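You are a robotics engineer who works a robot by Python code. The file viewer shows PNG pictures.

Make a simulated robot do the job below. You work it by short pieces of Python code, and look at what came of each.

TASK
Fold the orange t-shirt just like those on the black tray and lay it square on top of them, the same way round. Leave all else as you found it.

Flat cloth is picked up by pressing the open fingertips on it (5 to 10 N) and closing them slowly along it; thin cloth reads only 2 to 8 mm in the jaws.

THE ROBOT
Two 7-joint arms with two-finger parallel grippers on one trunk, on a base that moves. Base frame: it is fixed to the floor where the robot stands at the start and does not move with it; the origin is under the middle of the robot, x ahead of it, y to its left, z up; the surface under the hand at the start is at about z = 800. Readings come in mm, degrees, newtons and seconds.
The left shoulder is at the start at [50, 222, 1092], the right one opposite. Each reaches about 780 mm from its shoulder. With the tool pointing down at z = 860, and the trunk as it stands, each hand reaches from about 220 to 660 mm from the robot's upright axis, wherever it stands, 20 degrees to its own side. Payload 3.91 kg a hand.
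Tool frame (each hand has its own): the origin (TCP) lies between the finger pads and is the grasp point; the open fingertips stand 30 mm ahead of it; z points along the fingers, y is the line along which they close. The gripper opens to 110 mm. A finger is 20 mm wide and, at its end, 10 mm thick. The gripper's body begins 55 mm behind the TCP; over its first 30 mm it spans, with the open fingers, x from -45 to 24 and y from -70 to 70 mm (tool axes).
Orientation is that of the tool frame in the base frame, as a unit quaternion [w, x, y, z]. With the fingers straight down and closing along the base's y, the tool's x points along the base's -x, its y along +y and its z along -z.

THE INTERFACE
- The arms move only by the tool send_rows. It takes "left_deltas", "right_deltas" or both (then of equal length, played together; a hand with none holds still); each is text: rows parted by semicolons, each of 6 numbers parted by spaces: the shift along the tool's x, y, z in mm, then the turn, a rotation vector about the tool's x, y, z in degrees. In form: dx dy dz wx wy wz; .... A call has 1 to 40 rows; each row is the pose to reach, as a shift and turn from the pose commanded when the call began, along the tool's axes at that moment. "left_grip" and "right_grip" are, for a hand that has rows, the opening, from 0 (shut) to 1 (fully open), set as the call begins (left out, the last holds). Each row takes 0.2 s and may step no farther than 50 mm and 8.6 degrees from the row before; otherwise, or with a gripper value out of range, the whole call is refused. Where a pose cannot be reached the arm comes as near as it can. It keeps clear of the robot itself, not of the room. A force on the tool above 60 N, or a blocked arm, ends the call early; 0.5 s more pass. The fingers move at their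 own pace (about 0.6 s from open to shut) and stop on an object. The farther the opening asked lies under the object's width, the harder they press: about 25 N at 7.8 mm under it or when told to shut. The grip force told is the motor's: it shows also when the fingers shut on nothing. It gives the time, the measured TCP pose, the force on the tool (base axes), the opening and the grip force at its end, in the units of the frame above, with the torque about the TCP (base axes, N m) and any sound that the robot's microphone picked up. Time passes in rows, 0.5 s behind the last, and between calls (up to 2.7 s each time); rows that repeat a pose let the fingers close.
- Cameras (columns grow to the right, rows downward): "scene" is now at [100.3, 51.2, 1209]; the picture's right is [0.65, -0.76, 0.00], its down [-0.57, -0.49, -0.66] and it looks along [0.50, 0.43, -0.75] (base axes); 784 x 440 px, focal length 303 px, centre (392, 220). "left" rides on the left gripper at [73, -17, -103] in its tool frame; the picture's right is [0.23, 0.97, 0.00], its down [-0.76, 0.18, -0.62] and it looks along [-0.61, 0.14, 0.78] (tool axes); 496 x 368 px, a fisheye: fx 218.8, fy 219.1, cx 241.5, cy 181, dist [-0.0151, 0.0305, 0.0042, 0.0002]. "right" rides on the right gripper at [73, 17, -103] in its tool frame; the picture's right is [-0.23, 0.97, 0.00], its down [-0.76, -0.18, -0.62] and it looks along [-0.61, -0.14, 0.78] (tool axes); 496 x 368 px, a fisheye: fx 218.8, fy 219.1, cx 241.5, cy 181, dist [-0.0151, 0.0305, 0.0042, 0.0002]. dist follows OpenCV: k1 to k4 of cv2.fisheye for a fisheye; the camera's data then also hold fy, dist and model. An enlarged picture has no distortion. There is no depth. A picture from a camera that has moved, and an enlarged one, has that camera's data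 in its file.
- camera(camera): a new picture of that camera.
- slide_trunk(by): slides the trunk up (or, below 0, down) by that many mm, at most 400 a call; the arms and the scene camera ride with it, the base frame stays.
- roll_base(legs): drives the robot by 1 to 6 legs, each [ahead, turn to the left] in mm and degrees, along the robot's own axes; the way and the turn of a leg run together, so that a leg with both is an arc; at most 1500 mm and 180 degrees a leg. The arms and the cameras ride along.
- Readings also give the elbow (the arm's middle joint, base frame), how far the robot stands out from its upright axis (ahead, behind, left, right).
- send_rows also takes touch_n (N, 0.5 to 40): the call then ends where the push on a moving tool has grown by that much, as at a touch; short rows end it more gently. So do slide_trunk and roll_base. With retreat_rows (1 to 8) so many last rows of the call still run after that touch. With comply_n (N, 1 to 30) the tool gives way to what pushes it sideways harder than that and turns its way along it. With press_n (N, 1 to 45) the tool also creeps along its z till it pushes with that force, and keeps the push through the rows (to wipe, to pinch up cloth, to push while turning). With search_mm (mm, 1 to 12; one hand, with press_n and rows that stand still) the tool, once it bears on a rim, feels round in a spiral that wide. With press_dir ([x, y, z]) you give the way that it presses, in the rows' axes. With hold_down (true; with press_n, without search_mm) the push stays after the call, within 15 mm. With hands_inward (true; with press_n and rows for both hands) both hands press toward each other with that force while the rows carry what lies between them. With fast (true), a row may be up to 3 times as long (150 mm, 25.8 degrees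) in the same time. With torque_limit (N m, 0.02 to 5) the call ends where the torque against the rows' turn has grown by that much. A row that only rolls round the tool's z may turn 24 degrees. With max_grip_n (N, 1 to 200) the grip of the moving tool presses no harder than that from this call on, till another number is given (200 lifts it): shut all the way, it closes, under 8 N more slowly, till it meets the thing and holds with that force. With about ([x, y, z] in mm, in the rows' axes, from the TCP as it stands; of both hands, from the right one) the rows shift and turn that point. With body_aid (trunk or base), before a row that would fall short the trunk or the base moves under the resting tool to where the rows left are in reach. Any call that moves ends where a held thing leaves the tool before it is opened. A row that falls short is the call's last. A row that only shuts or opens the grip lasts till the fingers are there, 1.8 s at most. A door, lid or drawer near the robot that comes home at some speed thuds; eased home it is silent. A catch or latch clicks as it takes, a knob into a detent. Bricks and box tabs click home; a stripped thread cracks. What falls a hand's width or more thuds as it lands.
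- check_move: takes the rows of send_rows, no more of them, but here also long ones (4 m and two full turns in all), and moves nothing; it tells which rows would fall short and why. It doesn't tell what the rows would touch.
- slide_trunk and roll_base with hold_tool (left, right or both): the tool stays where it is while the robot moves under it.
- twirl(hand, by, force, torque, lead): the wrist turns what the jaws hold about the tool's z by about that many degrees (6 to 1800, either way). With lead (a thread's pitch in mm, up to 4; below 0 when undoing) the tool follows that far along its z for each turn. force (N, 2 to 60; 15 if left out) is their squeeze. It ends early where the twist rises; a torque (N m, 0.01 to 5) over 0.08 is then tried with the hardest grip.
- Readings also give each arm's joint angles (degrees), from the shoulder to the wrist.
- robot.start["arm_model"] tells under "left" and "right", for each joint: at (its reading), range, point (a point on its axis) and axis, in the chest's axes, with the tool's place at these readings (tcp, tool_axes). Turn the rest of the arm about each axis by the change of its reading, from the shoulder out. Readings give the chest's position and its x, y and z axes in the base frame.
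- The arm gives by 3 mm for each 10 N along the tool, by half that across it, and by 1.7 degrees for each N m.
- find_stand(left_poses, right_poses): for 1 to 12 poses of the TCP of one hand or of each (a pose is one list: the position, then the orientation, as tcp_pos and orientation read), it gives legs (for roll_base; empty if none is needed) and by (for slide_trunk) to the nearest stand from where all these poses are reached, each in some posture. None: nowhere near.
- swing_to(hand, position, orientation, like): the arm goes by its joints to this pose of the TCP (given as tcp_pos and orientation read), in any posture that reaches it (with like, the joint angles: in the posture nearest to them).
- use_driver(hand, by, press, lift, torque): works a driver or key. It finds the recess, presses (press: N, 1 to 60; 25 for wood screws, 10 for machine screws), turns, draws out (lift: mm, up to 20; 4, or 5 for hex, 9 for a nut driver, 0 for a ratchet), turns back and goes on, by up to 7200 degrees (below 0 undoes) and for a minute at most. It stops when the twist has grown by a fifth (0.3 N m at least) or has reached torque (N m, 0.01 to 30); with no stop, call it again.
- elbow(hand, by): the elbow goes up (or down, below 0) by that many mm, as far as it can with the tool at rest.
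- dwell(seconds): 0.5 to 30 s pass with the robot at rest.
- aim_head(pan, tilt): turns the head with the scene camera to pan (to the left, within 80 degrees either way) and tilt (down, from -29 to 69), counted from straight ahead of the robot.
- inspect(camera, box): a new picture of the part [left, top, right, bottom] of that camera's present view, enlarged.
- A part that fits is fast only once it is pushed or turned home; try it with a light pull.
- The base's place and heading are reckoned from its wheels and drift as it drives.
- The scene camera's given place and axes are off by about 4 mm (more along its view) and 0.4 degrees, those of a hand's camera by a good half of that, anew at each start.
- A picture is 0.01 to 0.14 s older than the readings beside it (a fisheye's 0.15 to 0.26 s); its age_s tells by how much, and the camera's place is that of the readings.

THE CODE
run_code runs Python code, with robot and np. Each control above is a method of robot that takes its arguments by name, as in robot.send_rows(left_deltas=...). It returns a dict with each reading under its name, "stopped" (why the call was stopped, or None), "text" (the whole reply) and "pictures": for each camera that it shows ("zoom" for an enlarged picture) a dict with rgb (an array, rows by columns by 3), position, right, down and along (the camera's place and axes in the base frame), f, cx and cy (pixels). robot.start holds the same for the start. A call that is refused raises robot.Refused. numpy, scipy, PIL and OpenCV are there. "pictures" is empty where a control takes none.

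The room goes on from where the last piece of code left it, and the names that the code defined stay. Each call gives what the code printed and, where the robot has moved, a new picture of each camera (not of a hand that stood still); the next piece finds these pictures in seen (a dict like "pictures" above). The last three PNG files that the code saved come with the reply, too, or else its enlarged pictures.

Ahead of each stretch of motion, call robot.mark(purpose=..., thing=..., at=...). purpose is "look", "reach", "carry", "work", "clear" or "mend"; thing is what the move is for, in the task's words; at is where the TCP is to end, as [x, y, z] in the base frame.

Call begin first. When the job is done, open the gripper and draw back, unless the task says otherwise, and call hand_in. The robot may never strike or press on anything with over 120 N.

Request:
begin()

```text
The code runs in /workdir/runs/start0.
time: 0.0
left_tcp_pos: [362.3, 389.3, 999.7]
left_orientation: [0.0, 0.0, 1.0, 0.0]
left_contact_force: [0.0, 0.0, 0.0]
left_wrist_torque: [0.0, 0.0, 0.0]
left_width: 109.9
left_grasp_force: 0.0
left_joint angles: [-11.4, 113.8, 14.9, 110.4, 112.7, -84.3, 24.7]
left_elbow: [93.9, 493.0, 1211.0]
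right_tcp_pos: [341.4, 3.9, 1041.1]
right_orientation: [0.0, 0.001, 1.0, 0.0]
right_contact_force: [0.0, 0.0, 0.0]
right_wrist_torque: [0.0, 0.0, 0.0]
right_width: 109.9
right_grasp_force: 0.0
right_joint angles: [110.0, 15.4, -84.2, 103.5, -68.6, 95.9, -89.7]
right_elbow: [324.0, -282.0, 1194.0]
trunk travel left (down, up): [-334.0, 148.0]
robot x, y, heading: [-0.5, 0.1, 0.2]
stands out: [410.0, 290.0, 560.0, 330.0]
chest position: [0.0, 0.0, 1092.5]
chest axes: [[1.0, 0.0, 0.0], [0.0, 1.0, 0.0], [0.0, 0.0, 1.0]]
head pan, tilt: [40.4, 48.6]
at 0 s; pictures: scene, right, left
```

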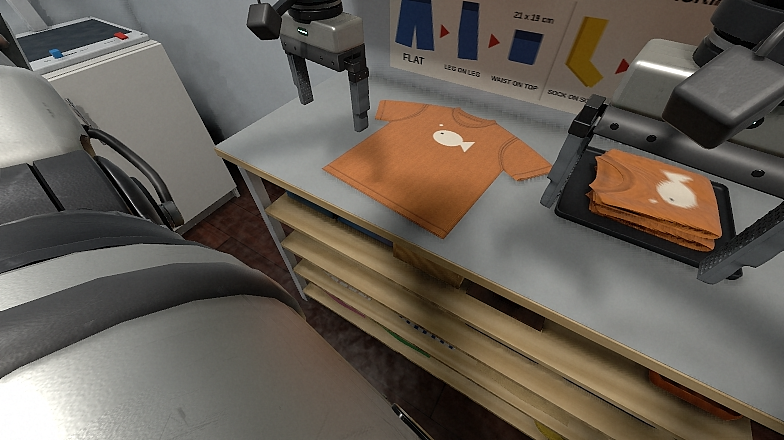

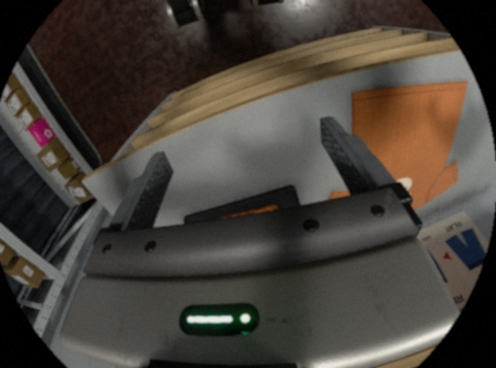

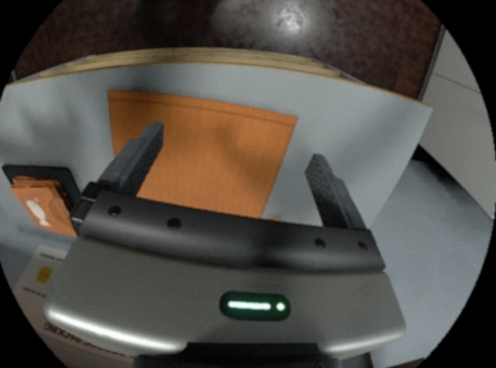

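```python
import numpy as np, cv2
from PIL import Image
print(robot.start.keys())
p=robot.start['pictures']['scene']
print({k:v for k,v in p.items() if k!='rgb'})
print(robot.start['arm_model'])
a=robot.inspect(camera='scene',box=[545,130,755,280])
b=robot.inspect(camera='scene',box=[310,80,570,250])
c=robot.inspect(camera='scene',box=[380,0,660,130])
print(a['text'])
print({k:v for k,v in a['pictures']['zoom'].items() if k!='rgb'}, a['pictures']['zoom']['rgb'].shape)
```

```text
dict_keys(['stopped', 'text', 'time', 'left_tcp_pos', 'left_orientation', 'left_contact_force', 'left_wrist_torque', 'left_width', 'left_grasp_force', 'left_joint angles', 'left_elbow', 'right_tcp_pos', 'right_orientation', 'right_contact_force', 'right_wrist_torque', 'right_width', 'right_grasp_force', 'right_joint angles', 'right_elbow', 'trunk travel left (down, up)', 'robot x, y, heading', 'stands out', 'chest position', 'chest axes', 'head pan, tilt', 'pictures', 'arm_model'])
{'position': array([ 100.3,   51.2, 1209. ]), 'right': array([ 0.6479, -0.7617,  0.    ]), 'down': array([-0.5715, -0.4862, -0.6611]), 'along': array([ 0.5035,  0.4283, -0.7503]), 'f': 302.8, 'cx': 392.0, 'cy': 220.0, 'age_s': 0.033}
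{'left': {'at': [-11.4, 113.77, 14.91, 110.36, 112.71, -84.26, 24.7], 'range': [[-66.0, 170.0], [-23.0, 147.0], [-147.0, 147.0], [2.0, 144.0], [-164.0, 164.0], [-115.0, 115.0], [-172.0, 172.0]], 'point': [[50.0, 157.8, 0.0], [50.0, 222.2, 0.0], [57.1, 303.9, 35.3], [93.6, 492.5, 118.4], [185.3, 470.7, 116.8], [362.4, 389.3, 97.2], [362.3, 389.3, 42.2]], 'axis': [[0.0, -1.0, 0.0], [0.9803, 0.0, -0.1977], [-0.0797, -0.9152, -0.3951], [0.0773, 0.3895, -0.9178], [-0.904, 0.4157, 0.1002], [-0.4178, -0.9085, -0.0002], [0.0001, -0.0002, 1.0]], 'slides': [False, False, False, False, False, False, False], 'tcp': [362.3, 389.3, -92.8], 'tool_axes': [[-1.0, 0.0, 0.0001], [0.0, 1.0, 0.0002], [-0.0001, 0.0002, -1.0]]}, 'right': {'at': [109.95, 15.38, -84.19, 103.51, -68.58, 95.91, -89.71], 'range': [[-66.0, 170.0], [-23.0, 147.0], [-147.0, 147.0], [2.0, 144.0], [-164.0, 164.0], [-115.0, 115.0], [-172.0, 172.0]], 'point': [[50.0, -157.8, 0.0], [50.0, -222.2, 0.0], [130.9, -245.9, 29.4], [324.0, -282.0, 101.6], [342.2, -191.0, 118.4], [341.4, 3.8, 138.6], [341.4, 3.8, 83.6]], 'axis': [[0.0, -1.0, 0.0], [0.3413, 0.0, -0.94], [0.9063, -0.2652, 0.3291], [-0.3648, -0.0976, 0.926], [-0.0042, 0.9947, 0.1032], [-1.0, -0.0042, 0.0001], [-0.0001, 0.0003, -1.0]], 'slides': [False, False, False, False, False, False, False], 'tcp': [341.4, 3.9, -51.4], 'tool_axes': [[-1.0, 0.0009, 0.0001], [0.0009, 1.0, 0.0003], [-0.0001, 0.0003, -1.0]]}}
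2.93 times; it has an f, cx and cy of its own
{'position': array([ 100.3,   51.2, 1209. ]), 'right': array([ 0.6479, -0.7617,  0.    ]), 'down': array([-0.5715, -0.4862, -0.6611]), 'along': array([ 0.5035,  0.4283, -0.7503]), 'f': 888.2, 'cx': -364.8, 'cy': 264.0, 'age_s': 0.033} (440, 784, 3)
at 0 s; pictures: 002_zoom.png, 003_zoom.png, 004_zoom.png
```

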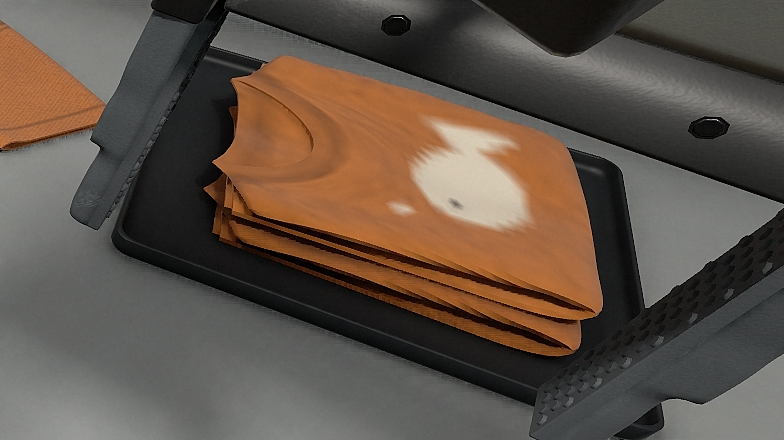

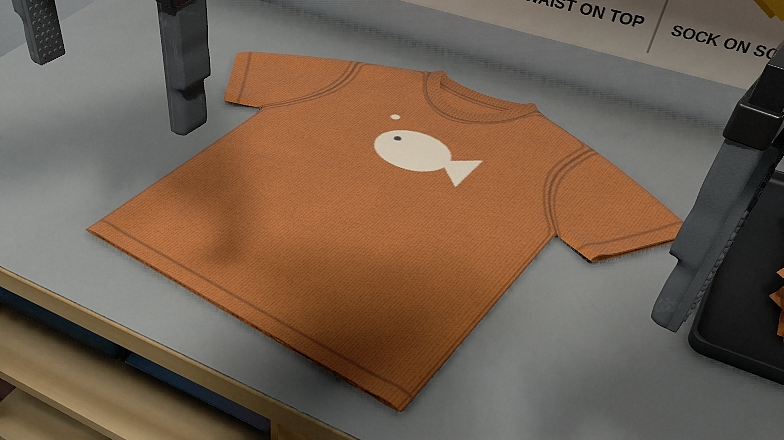

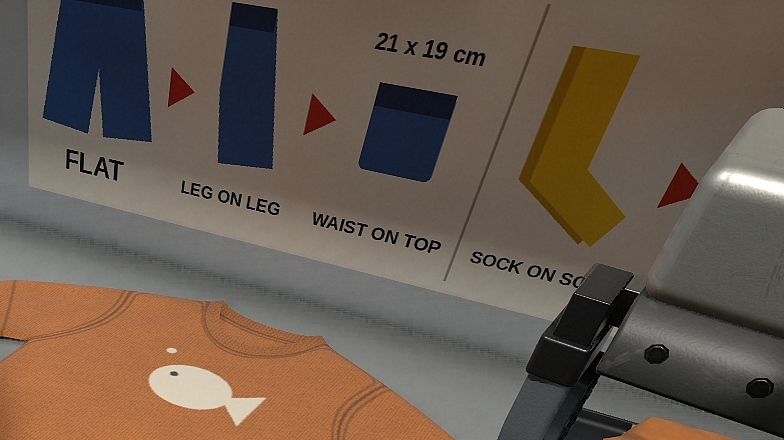

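```python
def ray(p,u,v):
    if 'dist' in p and p.get('model','').startswith('fish'):
        K=np.array([[p['f'],0,p['cx']],[0,p['fy'],p['cy']],[0,0,1.]])
        x,y=cv2.fisheye.undistortPoints(np.array([[[u,v]]],float),K,np.array(p['dist'],float))[0,0]
    else:
        x=(u-p['cx'])/p['f']; y=(v-p['cy'])/p['f']
    d=np.array(p['right'])*x+np.array(p['down'])*y+np.array(p['along'])
    return np.array(p['position'],float),d/np.linalg.norm(d)
def onz(p,u,v,z=800):
    o,d=ray(p,u,v); return o+d*(z-o[2])/d[2]
def proj(p,P):
    P=np.asarray(P,float); Q=P-np.array(p['position'])
    x=Q@np.array(p['right']); y=Q@np.array(p['down']); z=Q@np.array(p['along'])
    if 'dist' in p and p.get('dist') is not None and len(p['dist'])==4:
        r=np.hypot(x,y); th=np.arctan2(r,z); k=p['dist']
        td=th*(1+k[0]*th**2+k[1]*th**4+k[2]*th**6+k[3]*th**8)
        return np.stack([p['cx']+p['f']*td*x/np.maximum(r,1e-9),p['cy']+p['fy']*td*y/np.maximum(r,1e-9)],-1)
    return np.stack([p['cx']+p['f']*x/z,p['cy']+p['f']*y/z],-1)
def top(p,name,x0=250,x1=750,y0=-200,y1=650,z=800,s=1.5,grid=50):
    H=int((x1-x0)*s);W=int((y1-y0)*s)
    X=x1-np.arange(H)/s; Y=y1-np.arange(W)/s
    YY,XX=np.meshgrid(Y,X)
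    uv=proj(p,np.stack([XX,YY,np.full_like(XX,z)],-1)).astype(np.float32)
    im=cv2.remap(np.ascontiguousarray(p['rgb']),uv[...,0],uv[...,1],cv2.INTER_CUBIC)
    if grid:
        ov=im.copy()
        for x in range(int(np.ceil(x0/grid)*grid),int(x1)+1,grid):
            r=int((x1-x)*s); cv2.line(ov,(0,r),(W,r),(0,255,255),1); cv2.putText(im,str(x),(2,r-2),0,0.4,(255,255,0),1);cv2.putText(ov,str(x),(2,r-2),0,0.4,(255,255,0),1)
        for y in range(int(np.ceil(y0/grid)*grid),int(y1)+1,grid):
            c=int((y1-y)*s); cv2.line(ov,(c,0),(c,H),(0,255,255),1); cv2.putText(im,str(y),(c+2,12),0,0.4,(255,255,0),1);cv2.putText(ov,str(y),(c+2,12),0,0.4,(255,255,0),1)
        im=cv2.addWeighted(im,0.75,ov,0.25,0)
    if name: Image.fromarray(im).save(name)
    return im
print({k:v for k,v in robot.start['pictures']['left'].items() if k!='rgb'})
top(p,'top0.png',x1=800,y0=-250,y1=700,s=1.3)
a1=robot.inspect(camera='scene',box=[580,150,660,225])['pictures']['zoom']
a2=robot.inspect(camera='scene',box=[640,185,740,260])['pictures']['zoom']
Image.fromarray(a1['rgb']).save('a1.png');Image.fromarray(a2['rgb']).save('a2.png')
```

```text
{'position': array([ 289.4,  371.2, 1101.5]), 'right': array([-2.266e-01,  9.739e-01,  8.000e-04]), 'down': array([0.7611, 0.1766, 0.6241]), 'along': array([ 0.6077,  0.1421, -0.7813]), 'f': 218.8, 'cx': 241.5, 'cy': 181.0, 'fy': 219.1, 'dist': array([-0.0151,  0.0305,  0.0042,  0.0002]), 'model': 'fisheye', 'age_s': 0.178}
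at 0 s; pictures: top0.png, a1.png, a2.png
```

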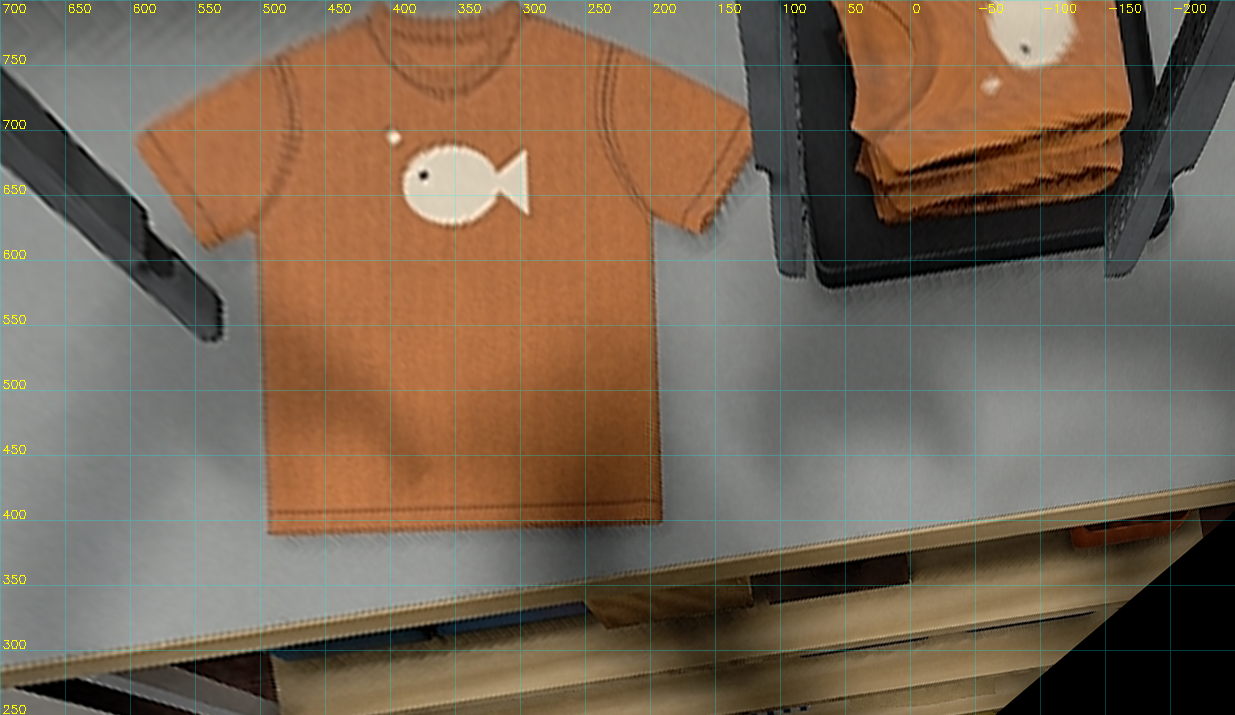

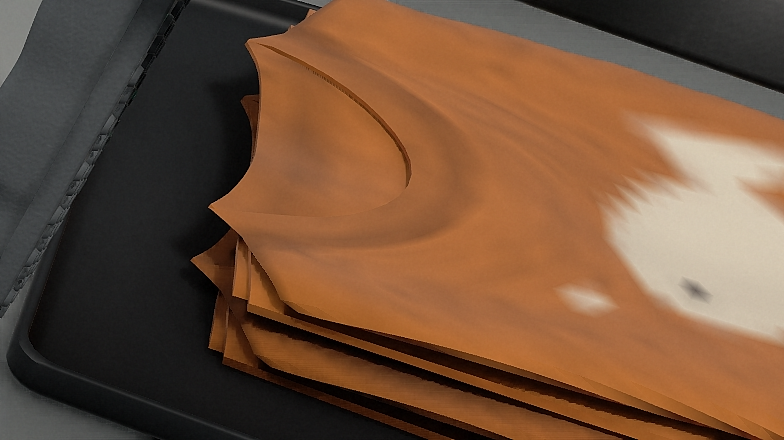

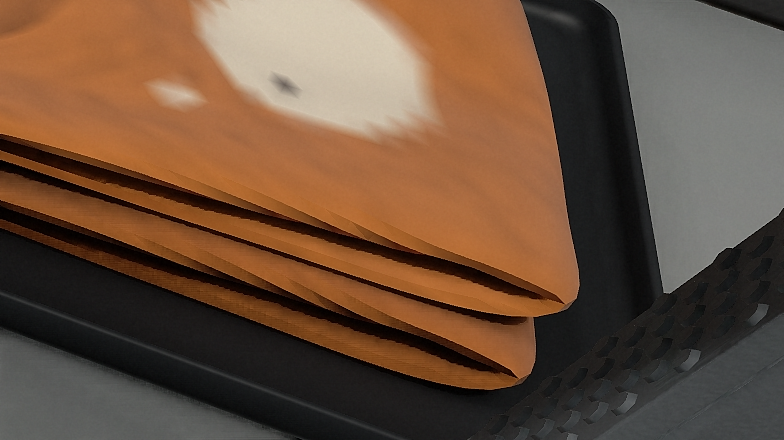

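```python
robot.mark(purpose='look',thing='folding poster and black tray',at=[341.4,3.9,1041.1])
r=robot.aim_head(pan=15,tilt=20)
print(r['text'])
```

```text
time: 1.3
left_tcp_pos: [362.3, 389.3, 999.7]
left_orientation: [0.0, 0.0, 1.0, 0.0]
left_contact_force: [0.0, 0.0, 0.0]
left_wrist_torque: [0.0, -0.01, 0.0]
left_width: 109.9
left_grasp_force: 0.1
left_joint angles: [-11.4, 113.8, 14.9, 110.4, 112.7, -84.3, 24.7]
left_elbow: [93.9, 493.0, 1211.0]
right_tcp_pos: [341.4, 3.9, 1041.1]
right_orientation: [0.0, 0.0, 1.0, 0.0]
right_contact_force: [0.0, 0.0, 0.0]
right_wrist_torque: [0.0, -0.01, 0.0]
right_width: 109.9
right_grasp_force: 0.2
right_joint angles: [110.0, 15.4, -84.2, 103.5, -68.6, 95.9, -89.7]
right_elbow: [324.0, -282.0, 1194.0]
trunk travel left (down, up): [-334.0, 148.0]
robot x, y, heading: [-0.5, 0.1, 0.2]
stands out: [410.0, 290.0, 560.0, 330.0]
chest position: [0.0, 0.0, 1092.5]
chest axes: [[1.0, 0.0, 0.0], [0.0, 1.0, 0.0], [0.0, 0.0, 1.0]]
head pan, tilt: [15.0, 20.1]
at 1 s; pictures: scene
```

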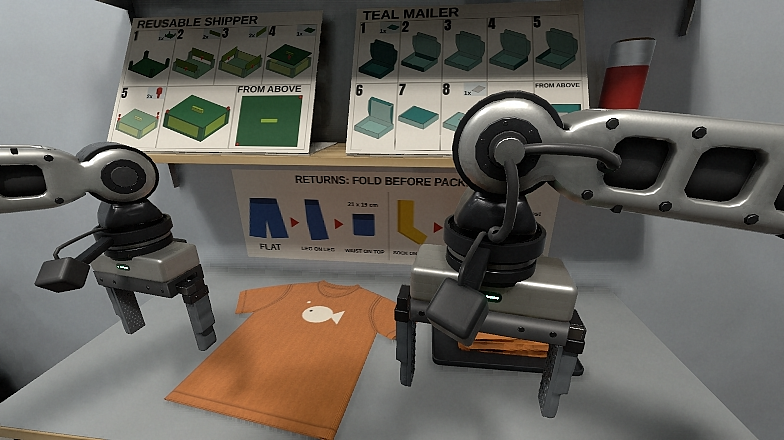

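```python
p2=seen['scene']
print({k:v for k,v in p2.items() if k!='rgb'})
def tri(obs):
    A=np.zeros((3,3));b=np.zeros(3);R=[]
    for pp,u,v in obs:
        o,d=ray(pp,u,v);M=np.eye(3)-np.outer(d,d);A+=M;b+=M@o;R.append((o,M))
    X=np.linalg.solve(A,b)
    return X.round(1),[round(float(np.linalg.norm(M@(X-o))),1) for o,M in R]
pl=robot.start['pictures']['left'];pr=robot.start['pictures']['right']
zb=b['pictures']['zoom']
print(tri([(zb,86,230),(pl,297,117.5),(pr,466,82)]))
print(tri([(zb,403,411),(pl,108,90),(pr,352,92)]))
top(p,'top0.png',x0=250,x1=1000,y0=-300,y1=800,s=1.1)
top(p2,'top1.png',x0=250,x1=1000,y0=-400,y1=800,s=1.0)
z=robot.inspect(camera='scene',box=[420,310,600,390])['pictures']['zoom']
Image.fromarray(z['rgb']).save('z.png')
```

```text
{'position': array([ 131.1,   24.3, 1253. ]), 'right': array([ 0.2584, -0.966 ,  0.    ]), 'down': array([-0.3327, -0.089 , -0.9388]), 'along': array([ 0.907 ,  0.2426, -0.3443]), 'f': 302.8, 'cx': 392.0, 'cy': 220.0, 'age_s': 0.032}
(array([383.2, 478.1, 807.3]), [4.0, 2.0, 2.7])
(array([393.5, 186.9, 803.9]), [2.9, 1.3, 3.9])
at 1 s; pictures: top0.png, top1.png, z.png
```

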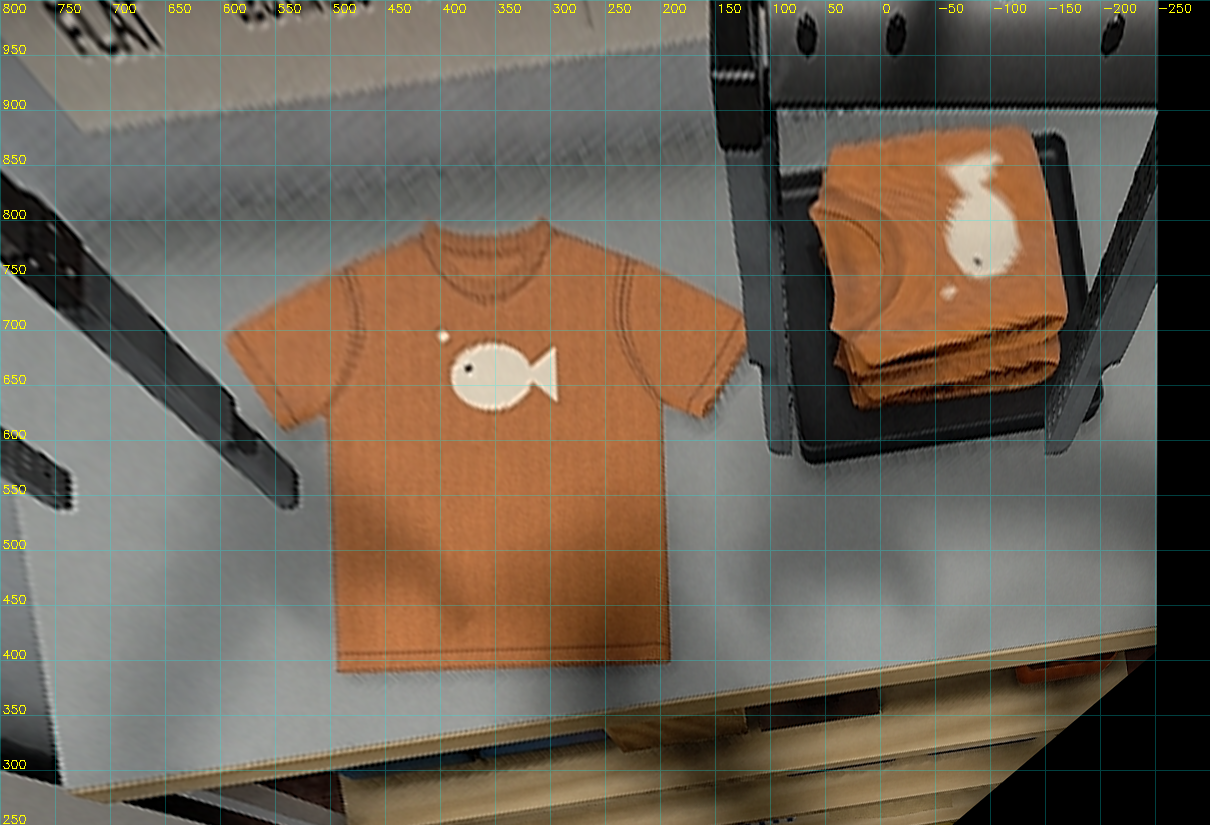

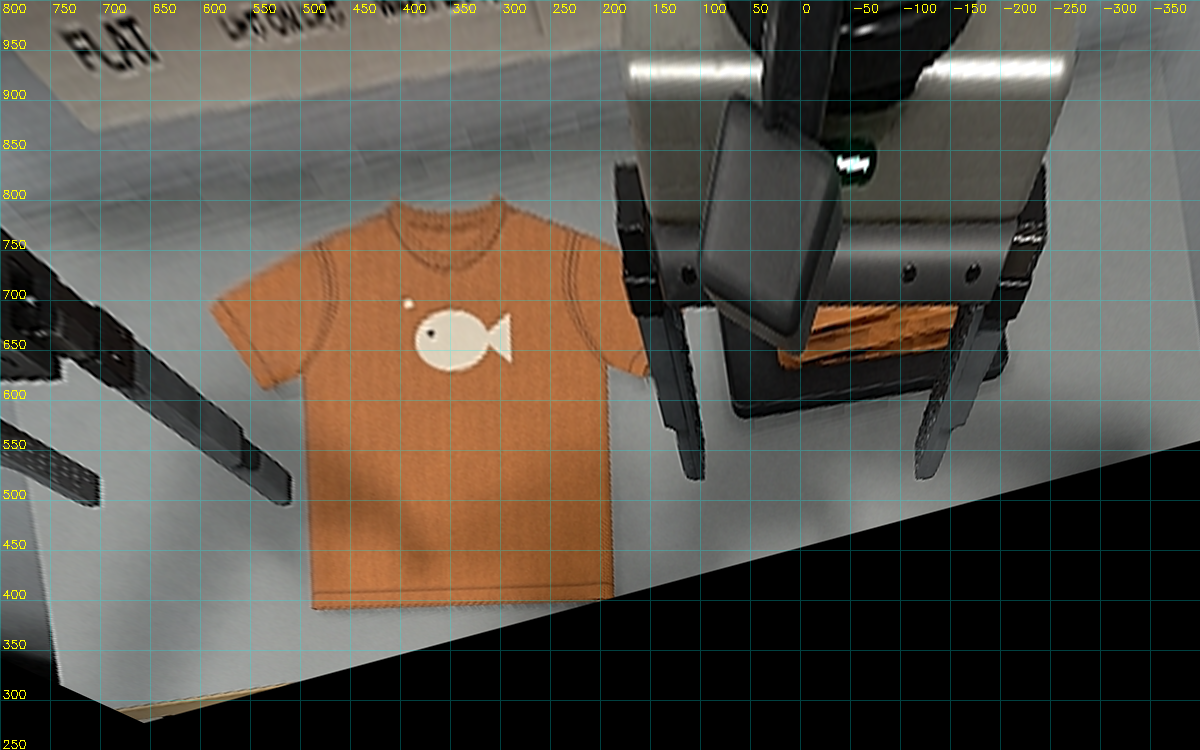

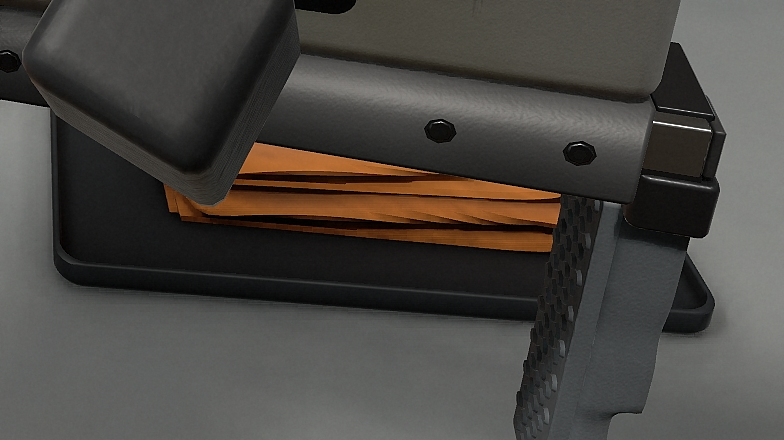

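```python
z1=robot.inspect(camera='scene',box=[290,272,390,330])['pictures']['zoom']
z2=robot.inspect(camera='scene',box=[225,275,325,332])['pictures']['zoom']
z3=robot.inspect(camera='scene',box=[150,370,280,440])['pictures']['zoom']
```

```text
at 1 s; pictures: 010_zoom.png, 011_zoom.png, 012_zoom.png
```

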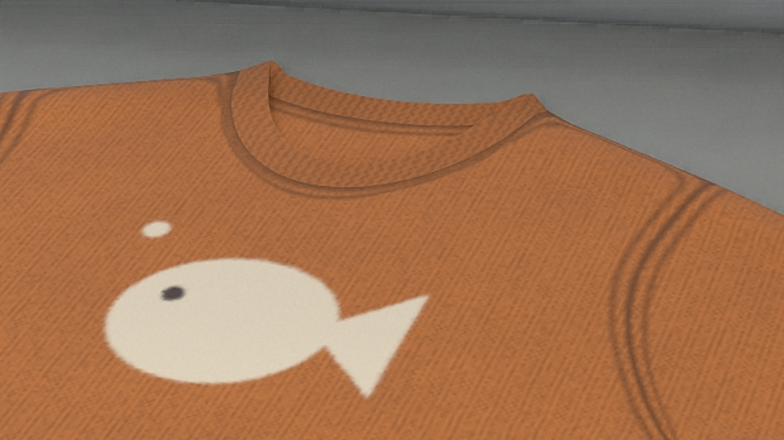

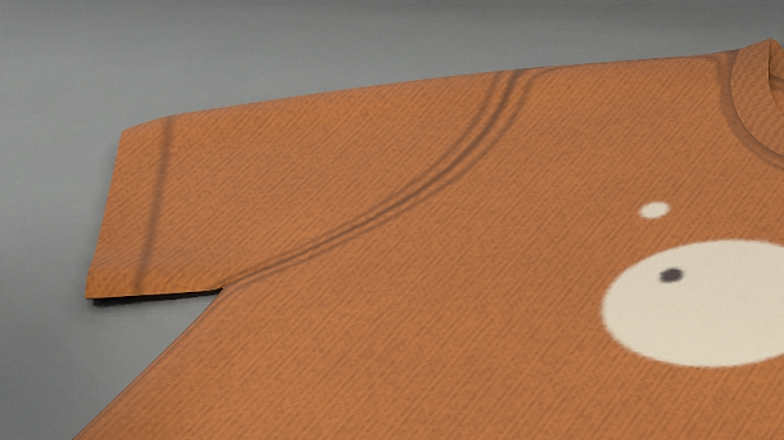

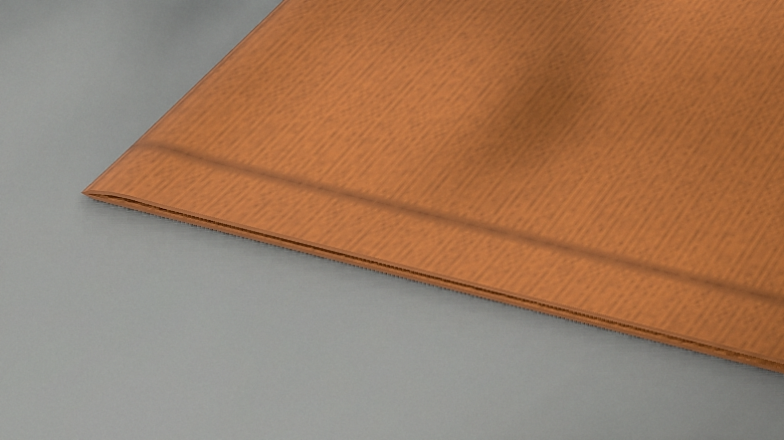

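```python
zr=robot.inspect(camera='right',box=[130,0,350,110])['pictures']['zoom']
zs=robot.inspect(camera='scene',box=[90,110,330,245])['pictures']['zoom']
zs2=robot.inspect(camera='scene',box=[540,0,784,200])['pictures']['zoom']
print({k:v for k,v in zs.items() if k!='rgb'})
print({k:v for k,v in zr.items() if k!='rgb'})
```

```text
{'position': array([ 131.1,   24.3, 1253. ]), 'right': array([ 0.2584, -0.966 ,  0.    ]), 'down': array([-0.3327, -0.089 , -0.9388]), 'along': array([ 0.907 ,  0.2426, -0.3443]), 'f': 986.9, 'cx': 985.2, 'cy': 358.5, 'age_s': 0.032}
{'position': array([ 269.1,   21.5, 1143.9]), 'right': array([0.2289, 0.9735, 0.0013]), 'down': array([ 0.7606, -0.1797,  0.6239]), 'along': array([ 0.6076, -0.1418, -0.7815]), 'f': 338.9, 'cx': 252.0, 'cy': 509.2, 'age_s': 0.2}
at 1 s; pictures: 013_zoom.png, 014_zoom.png, 015_zoom.png
```

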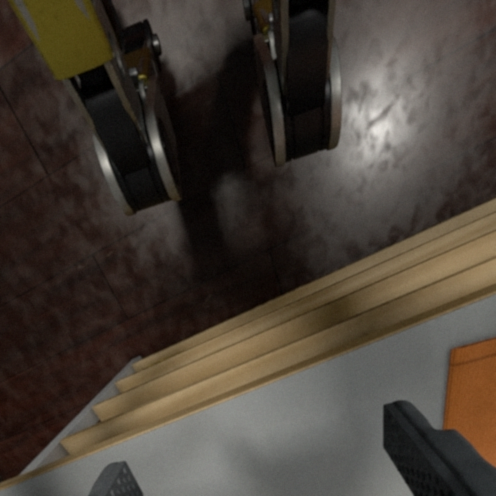

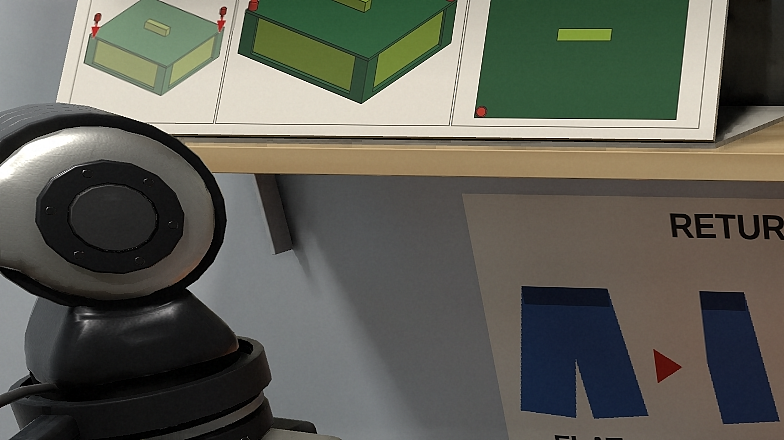

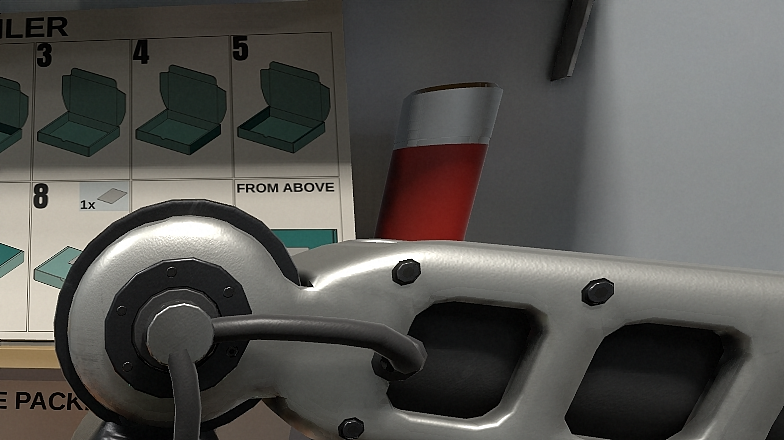

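```python
for z in (0,60,120):
    print(z,onz(zr,152,205,z).round(),onz(zr,305,155,z).round(),onz(zr,57,78,z+100).round())
# table edge
E=np.array([onz(p,u,v,802) for u,v in [(215,149),(400,236),(600,330),(783,415)]]);print(E.round())
th=np.radians(8.3)
RT=np.array([[np.cos(th),-np.sin(th),0],[np.sin(th),np.cos(th),0],[0,0,1]])
T=lambda P:(np.asarray(P,float)@RT)
B=lambda Q:(RT@np.asarray(Q,float))
print(T(E).round())
print('wall/table line',[T(onz(z1,u,v,802)).round() for u,v in [(400,11),(780,34)]])
def onx(pp,u,v,X):
    o,d=ray(pp,u,v);o=T(o);d=T(d);return o+d*(X-o[0])/d[0]
# poster corner from two pictures
print('poster LL',T(tri([(c['pictures']['zoom'],29,186),(p2,246.5,256.5)])[0]))
for X in (700,740,780,820): print(X,onx(zs,500,150,X).round(),onx(zs,500,177,X).round())
print('bracket',onx(zs,283,252,900).round(),onx(zs,268,175,900).round())
for nm,(u,v) in dict(a=(86,230),b=(403,411),c=(445,71),d=(533,102),e=(237,53),f=(224,100),g=(262,107),h=(556,235),i=(594,261)).items():
    print(nm,onz(zb,u,v,804).round(),T(onz(zb,u,v,804)).round())
zl=robot.inspect(camera='left',box=[0,150,120,340])['pictures']['zoom']
zq=robot.inspect(camera='right',box=[400,140,496,320])['pictures']['zoom']
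```

```text
0 [ 147. -207.    0.] [148. 180.   0.] [ -57. -292.  100.]
60 [ 154. -195.   60.] [155. 171.  60.] [ -38. -274.  160.]
120 [ 160. -183.  120.] [161. 163. 120.] [ -19. -256.  220.]
[[ 277.  726.  802.]
 [ 354.  249.  802.]
 [ 405.  -60.  802.]
 [ 437. -249.  802.]]
[[ 379.  679.  802.]
 [ 387.  196.  802.]
 [ 392. -118.  802.]
 [ 396. -310.  802.]]
wall/table line [array([887., 243., 802.]), array([887.,  96., 802.])]
poster LL [888.87243702 531.75547078 839.6       ]
700 [ 700.  367. 1166.] [ 700.  370. 1149.]
740 [ 740.  393. 1160.] [ 740.  396. 1142.]
780 [ 780.  419. 1153.] [ 780.  422. 1135.]
820 [ 820.  444. 1147.] [ 820.  448. 1127.]
bracket [ 900.  714. 1043.] [ 900.  710. 1110.]
a [386. 487. 804.] [452. 426. 804.]
b [397. 188. 804.] [420. 128. 804.]
c [793. 402. 804.] [842. 283. 804.]
d [797. 305. 804.] [832. 186. 804.]
e [683. 589. 804.] [761. 485. 804.]
f [605. 536. 804.] [676. 443. 804.]
g [619. 500. 804.] [685. 405. 804.]
h [626. 194. 804.] [648. 102. 804.]
i [616. 157. 804.] [633.  67. 804.]
at 1 s; pictures: 016_zoom.png, 017_zoom.png
```

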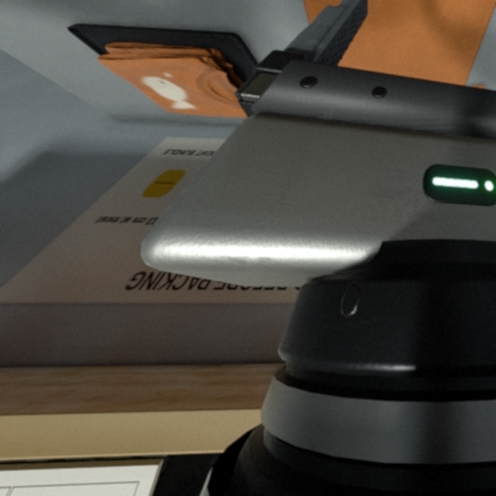

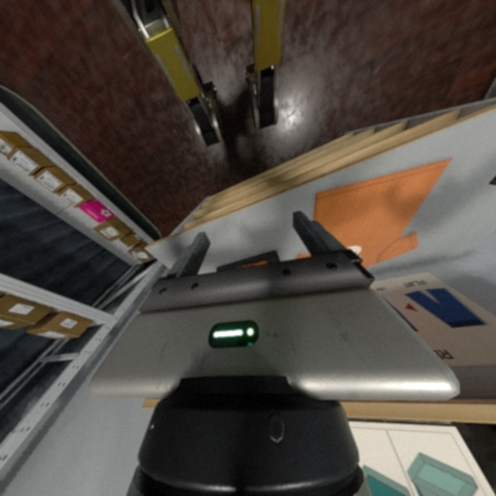

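```python
for X in (700,720,740,760,780,820): print(X,onx(zl,100,411,X).round(),onx(zq,440,421,X).round(), onx(zs,500,177,X).round())
za=a['pictures']['zoom']
zl2=robot.inspect(camera='left',box=[0,160,90,250])['pictures']['zoom']
Image.fromarray(cv2.resize(zl2['rgb'],None,fx=2,fy=2,interpolation=cv2.INTER_CUBIC)).save('zl2.png')
zt=robot.inspect(camera='right',box=[170,170,320,240])['pictures']['zoom']
Image.fromarray(cv2.resize(zt['rgb'],None,fx=2,fy=2,interpolation=cv2.INTER_CUBIC)).save('zt.png')
```

```text
700 [ 700.   71. 1153.] [ 700.  150. 1173.] [ 700.  370. 1149.]
720 [ 720.   57. 1156.] [ 720.  158. 1174.] [ 720.  383. 1146.]
740 [ 740.   43. 1159.] [ 740.  166. 1176.] [ 740.  396. 1142.]
760 [ 760.   29. 1162.] [ 760.  173. 1177.] [ 760.  409. 1138.]
780 [ 780.   15. 1164.] [ 780.  181. 1179.] [ 780.  422. 1135.]
820 [ 820.  -13. 1170.] [ 820.  197. 1181.] [ 820.  448. 1127.]
at 1 s; pictures: zl2.png, zt.png
```

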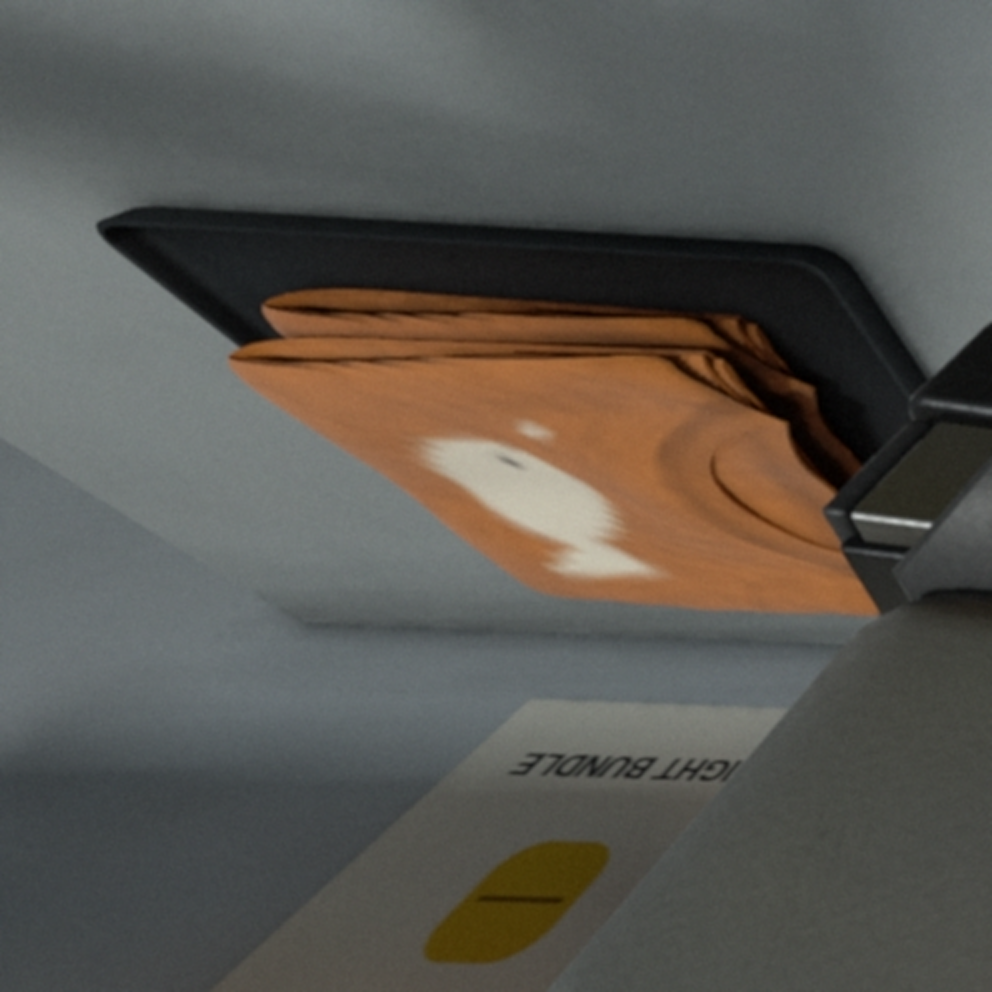

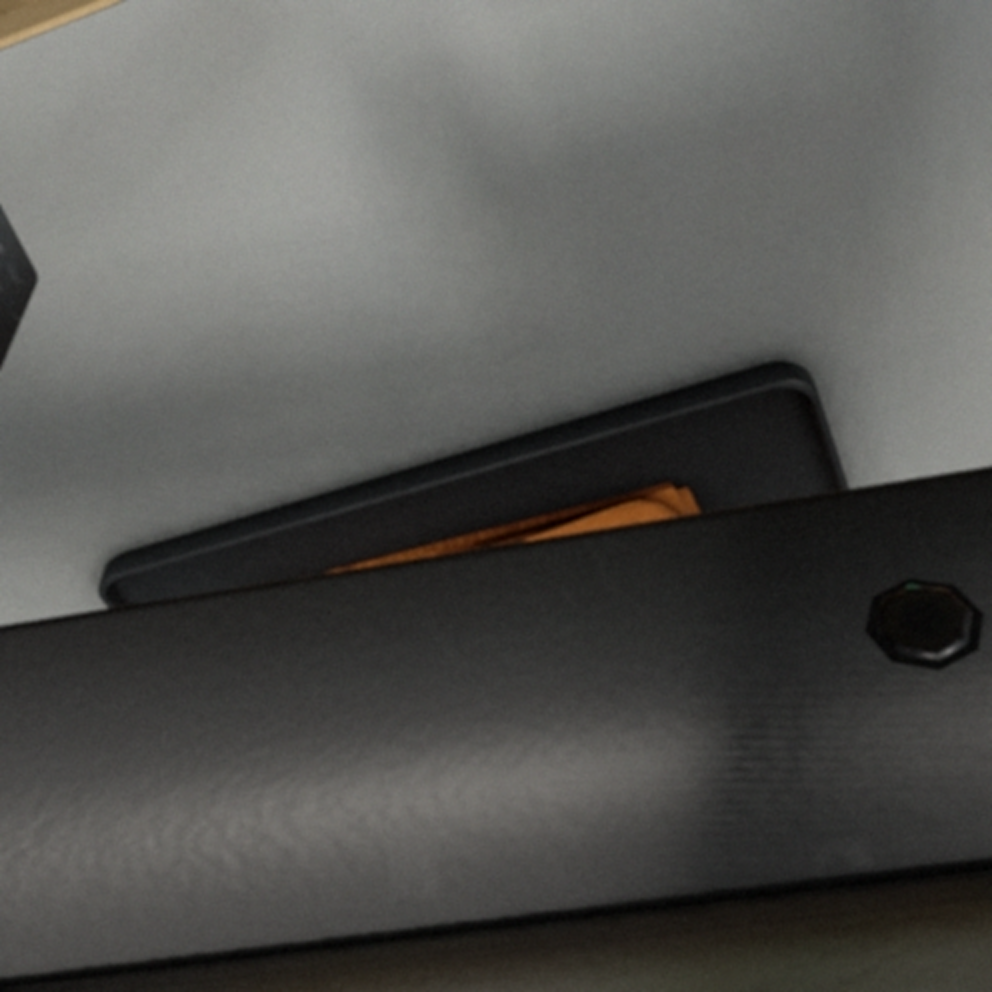

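```python
F={'eye':((456,204),(510,461)),'bubble':((401,208),(535,430)),'near collar tip':((213,162),(787,421)),'near fold corner':((601,308),(229,357)),'low near fold corner':((580,346),(261,305)),'far fold corner':((568,149),(545,594)),'near shoulder':((254,215),(668,358)),'tail near':((428,120),(665,574))}
for k,(A_,B_) in F.items():
    X,e=tri([(za,*A_),(zl2,B_[0]/2,B_[1]/2)]);print(k,T(X).round(),e)
for z in (835,845):
  print(z)
  for k,uv in {'near collar tip':(213,162),'far collar tip':(231,79),'far shoulder':(283,56),'near shoulder':(254,215),'near fold':(601,308),'far fold':(568,149),'eye':(456,204)}.items():
    print(k,T(onz(za,*uv,z)).round())
print('tray',[T(onz(za,u,v,812)).round() for u,v in [(111,240),(620,160),(662,420)]])
print('shelf', [T(onz(zl,u,v,1150)).round() for u,v in [(100,411)]])
```

```text
eye [ 671. -173.  841.] [3.0, 3.0]
bubble [ 648. -145.  843.] [2.9, 2.9]
near collar tip [641. -48. 837.] [3.0, 3.0]
near fold corner [ 619. -238.  841.] [4.1, 4.1]
low near fold corner [ 609. -241.  822.] [4.0, 4.0]
far fold corner [ 776. -236.  836.] [1.4, 1.4]
near shoulder [610. -77. 834.] [2.0, 2.0]
tail near [ 746. -155.  844.] [3.2, 3.2]
835
near collar tip [649. -49. 835.]
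far collar tip [747. -46. 835.]
far shoulder [795. -73. 835.]
near shoulder [612. -78. 835.]
near fold [ 635. -246.  835.]
far fold [ 782. -238.  835.]
eye [ 686. -178.  835.]
845
near collar tip [635. -47. 845.]
far collar tip [730. -44. 845.]
far shoulder [777. -70. 845.]
near shoulder [599. -75. 845.]
near fold [ 621. -238.  845.]
far fold [ 764. -231.  845.]
eye [ 671. -173.  845.]
tray [array([574., -14., 812.]), array([ 828., -283.,  812.]), array([ 593., -284.,  812.])]
shelf [array([ 679.,   86., 1150.])]
at 1 s; pictures: none, as the robot has not moved
```

```python
from scipy.spatial.transform import Rotation as Ro, Slerp
from scipy.optimize import least_squares
AM=robot.start['arm_model']
def fk(h,q):
    m=AM[h];R=np.eye(3);t=np.zeros(3);pts=[]
    for i in range(7):
        pt=np.array(m['point'][i]);ax=np.array(m['axis'][i]);ax=ax/np.linalg.norm(ax)
        pts.append(R@pt+t)
        Ri=Ro.from_rotvec(ax*np.radians(q[i]-m['at'][i])).as_matrix()
        t=t+R@(pt-Ri@pt);R=R@Ri
    return R@np.array(m['tcp'])+t, R@np.array(m['tool_axes']).T, pts
def ik(h,P,Rm,q0,w=0.02):
    lo,hi=np.array(AM[h]['range']).T
    def f(q):
        x,R,_=fk(h,q);return np.r_[x-P,Ro.from_matrix(R@Rm.T).as_rotvec()*300,w*(q-q0)]
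    s=least_squares(f,np.clip(q0,lo+2.1,hi-2.1),bounds=(lo+2,hi-2));return s.x,np.linalg.norm(s.fun[:6])
R0=np.array([[-1,0,0],[0,1,0],[0,0,-1.]])
Rz=lambda a:Ro.from_euler('z',a,degrees=True).as_matrix()
def ori(yaw=0,fx=0,fy=0):
    # table frame: yaw about z, then lean so that the fingers point toward +x by fx and toward +y by fy degrees
    return Ro.from_rotvec(np.radians([fy,-fx,0])).as_matrix()@Rz(yaw)@R0
def test(h,seq,stand,zc=1092.5,q=None):
    q=np.array(robot.start[h+'_joint angles']) if q is None else q
    Rb=Rz(stand[2]);o=np.array([stand[0],stand[1],zc])
    for P,Rm in seq:
        q,e=ik(h,Rb.T@(np.array(P)-o),Rb.T@Rm,q);pts=fk(h,q)[2]
        print(h,P,'err',round(e,1),q.round(),'elbow',(Rb@pts[3]+o).round(),'wrist',(Rb@pts[5]+o).round())
    return q
st=(167,219,0)
test('right',[((600,180,950),ori(-6,10)),((805,160,830),ori(-6,12)),((650,100,930),ori(-30,10)),((500,50,1080),ori(-70,0)),((430,45,1150),ori(-90,0)),((625,45,965),ori(-90,25)),((780,45,835),ori(-90,0))],st)
test('left',[((450,300,950),ori(-6)),((450,200,830),ori(-6)),((430,330,930),ori(-30)),((430,390,1080),ori(-70,0)),((430,400,1150),ori(-90,0)),((625,400,965),ori(-90,25)),((780,400,835),ori(-90,0))],st)
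print('cabinet',T(onz(p,235,192,0)).round(),T(onz(p,183,230,0)).round())
```

```text
right (600, 180, 950) err 0.0 [102.  23. -96. 103. -89.  85. -94.] elbow [ 494.  -99. 1150.] wrist [ 567.  180. 1137.]
right (805, 160, 830) err 0.1 [  84.   -2.  -99.   29.  -92.   71. -141.] elbow [ 512.   29. 1060.] wrist [ 765.  160. 1016.]
right (650, 100, 930) err 0.0 [ 99.  33. -97.  98. -92.  83. -85.] elbow [ 474. -150. 1130.] wrist [ 617.  100. 1117.]
right (500, 50, 1080) err 0.0 [123.  48. -91. 117. -59. 101. -38.] elbow [ 396. -212. 1207.] wrist [ 500.   50. 1270.]
right (430, 45, 1150) err 0.0 [138.  50. -88. 119. -43. 106. -13.] elbow [ 356. -218. 1246.] wrist [ 430.   45. 1340.]
right (625, 45, 965) err 0.0 [ 113.   48. -108.  118. -101.   74.  -18.] elbow [ 416. -211. 1170.] wrist [ 545.   45. 1137.]
right (780, 45, 835) err 0.0 [ 86.  13. -99.  36. -84.  81. -67.] elbow [ 511.  -50. 1069.] wrist [ 780.   45. 1025.]
left (450, 300, 950) err 11.3 [-64. 145.  76. 133. 107. -76.  88.] elbow [ 448.  596. 1200.] wrist [ 450.  313. 1142.]
left (450, 200, 830) err 128.0 [-64. 145.  58. 136.  92. -53.  89.] elbow [ 450.  598. 1194.] wrist [ 450.  339. 1067.]
left (430, 330, 930) err 0.0 [-56. 145.  65. 139. 106. -67.  65.] elbow [ 432.  598. 1227.] wrist [ 430.  330. 1120.]
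left (430, 390, 1080) err 0.0 [-46. 127.  86. 130. 130. -96.   9.] elbow [ 359.  666. 1227.] wrist [ 430.  390. 1270.]
left (430, 400, 1150) err 0.0 [ -44.  129.   94.  120.  137. -108.  -13.] elbow [ 356.  660. 1239.] wrist [ 430.  400. 1340.]
left (625, 400, 965) err 0.0 [-64. 131.  69. 119.  80. -72. -18.] elbow [ 410.  652. 1178.] wrist [ 545.  400. 1137.]
left (780, 400, 835) err 115.2 [-64. 145.  43.  86. 116. -53. -54.] elbow [ 450.  601. 1190.] wrist [ 673.  465. 1066.]
cabinet [ 709. 1487.    0.] [ 377. 1481.    0.]
at 1 s; pictures: none, as the robot has not moved
```

```python
seqL=[((450,200,900),ori(-6)),((450,200,830),ori(-6)),((430,330,930),ori(-30)),((430,390,1080),ori(-70,0)),((430,400,1150),ori(-90,0)),((625,400,965),ori(-90,25)),((780,400,835),ori(-90,0))]
for seed in ([110,15,84,103,69,96,90],[110,15,84,103,-111,-96,-90],[60,60,-60,110,100,-84,25],[100,30,-90,110,100,-84,25]):
    print(seed);test('left',seqL,st,q=np.array(seed,float))
def quat(Rm):
    x,y,z,w=Ro.from_matrix(Rm).as_quat();return [w,x,y,z]
def rmat(q): return Ro.from_quat([q[1],q[2],q[3],q[0]]).as_matrix()
S={'r':r}
def pose(h): return np.array(S['r'][h+'_tcp_pos'],float),rmat(S['r'][h+'_orientation'])
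def row(P0,Rm0,P,Rm): return ' '.join('%.2f'%v for v in np.r_[Rm0.T@(P-P0),Ro.from_matrix(Rm0.T@Rm).as_rotvec(degrees=True)])
Ps,Rs=pose('left')
rows=';'.join(row(Ps,Rs,np.array(P)-[167,219,0],Rm) for P,Rm in seqL)
print(robot.check_move(left_deltas=rows)['text'])
```

```text
[110, 15, 84, 103, 69, 96, 90]
left (450, 200, 900) err 278.6 [140. -21. 145. 142.  78.  64.  82.] elbow [ 412.  345. 1297.] wrist [ 429.  526. 1072.]
left (450, 200, 830) err 280.0 [123. -21. 145. 142.  95.  66.  67.] elbow [ 463.  345. 1232.] wrist [ 414.  526. 1012.]
left (430, 330, 930) err 166.0 [151. -21. 145. 142.  64.  55.  70.] elbow [ 370.  345. 1330.] wrist [ 429.  526. 1112.]
left (430, 390, 1080) err 127.4 [168. -21. 145. 122.  33.  75.  61.] elbow [ 292.  345. 1365.] wrist [ 480.  530. 1248.]
left (430, 400, 1150) err 125.0 [168. -21. 145. 102.  27.  93.  53.] elbow [ 292.  345. 1365.] wrist [ 525.  513. 1337.]
left (625, 400, 965) err 106.4 [140. -21. 145. 110.  78.  52.  18.] elbow [ 410.  345. 1299.] wrist [ 573.  523. 1140.]
left (780, 400, 835) err 0.0 [ 94. -19. 129.  37.  56.  72.  79.] elbow [ 504.  361. 1102.] wrist [ 780.  400. 1025.]
[110, 15, 84, 103, -111, -96, -90]
left (450, 200, 900) err 278.5 [ 140.  -21.  145.  142. -102.  -64.  -98.] elbow [ 412.  345. 1297.] wrist [ 429.  526. 1072.]
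left (450, 200, 830) err 279.9 [ 123.  -21.  145.  142.  -85.  -66. -113.] elbow [ 463.  345. 1232.] wrist [ 414.  526. 1012.]
left (430, 330, 930) err 165.9 [ 150.  -21.  145.  142. -116.  -55. -110.] elbow [ 370.  345. 1330.] wrist [ 429.  526. 1112.]
left (430, 390, 1080) err 127.3 [ 168.  -21.  145.  122. -147.  -75. -119.] elbow [ 292.  345. 1365.] wrist [ 480.  531. 1248.]
left (430, 400, 1150) err 124.9 [ 168.  -21.  145.  102. -153.  -93. -127.] elbow [ 292.  345. 1365.] wrist [ 525.  513. 1337.]
left (625, 400, 965) err 106.3 [ 140.  -21.  145.  110. -102.  -52. -162.] elbow [ 410.  345. 1299.] wrist [ 573.  523. 1140.]
left (780, 400, 835) err 0.0 [  94.  -18.  129.   37. -124.  -72. -101.] elbow [ 504.  362. 1102.] wrist [ 780.  400. 1025.]
[60, 60, -60, 110, 100, -84, 25]
left (450, 200, 900) err 0.0 [  75.   10.  -78.  118.   81. -104.   99.] elbow [ 505.  475. 1021.] wrist [ 450.  200. 1090.]
left (450, 200, 830) err 0.0 [ 69.  12. -87. 116.  71. -98.  96.] elbow [493. 484. 988.] wrist [ 450.  200. 1020.]
left (430, 330, 930) err 0.0 [  77.   37.  -71.  139.   92. -105.   70.] elbow [ 460.  607. 1044.] wrist [ 430.  330. 1120.]
left (430, 390, 1080) err 0.0 [ 102.   48.  -59.  130.  124. -113.   22.] elbow [ 422.  651. 1147.] wrist [ 430.  390. 1270.]
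left (430, 400, 1150) err 0.0 [ 124.   50.  -73.  120.  134. -113.   -7.] elbow [ 384.  656. 1215.] wrist [ 430.  400. 1340.]
left (625, 400, 965) err 0.0 [101.  51. -94. 119.  75. -81. -21.] elbow [ 417.  659. 1132.] wrist [ 545.  400. 1137.]
left (780, 400, 835) err 0.0 [ 83.  14. -90.  37.  87. -84. -67.] elbow [ 509.  493. 1058.] wrist [ 780.  400. 1025.]
[100, 30, -90, 110, 100, -84, 25]
left (450, 200, 900) err 0.0 [ 98.  11. -97. 118.  95. -81. 100.] elbow [ 510.  479. 1132.] wrist [ 450.  200. 1090.]
left (450, 200, 830) err 0.0 [  91.   10. -106.  116.   84.  -76.  101.] elbow [ 514.  472. 1093.] wrist [ 450.  200. 1020.]
left (430, 330, 930) err 0.0 [103.  40. -95. 139.  99. -85.  68.] elbow [ 453.  617. 1143.] wrist [ 430.  330. 1120.]
left (430, 390, 1080) err 0.0 [ 113.   51.  -71.  130.  126. -107.   17.] elbow [ 400.  661. 1176.] wrist [ 430.  390. 1270.]
left (430, 400, 1150) err 0.0 [ 124.   50.  -73.  120.  134. -113.   -7.] elbow [ 384.  656. 1215.] wrist [ 430.  400. 1340.]
left (625, 400, 965) err 0.0 [101.  51. -94. 119.  75. -81. -21.] elbow [ 417.  659. 1132.] wrist [ 545.  400. 1137.]
left (780, 400, 835) err 0.0 [ 83.  14. -90.  37.  87. -84. -67.] elbow [ 509.  493. 1058.] wrist [ 780.  400. 1025.]
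left hand would fall short: row 1, 2, 3, 7 (row 1: the arm would meet the other arm; short by 129.0 mm and 1.0 degrees; another posture of the arm reaches the last pose; with body_aid the robot looks for a place from which the rows are in reach)
at 1 s; pictures: scene
```

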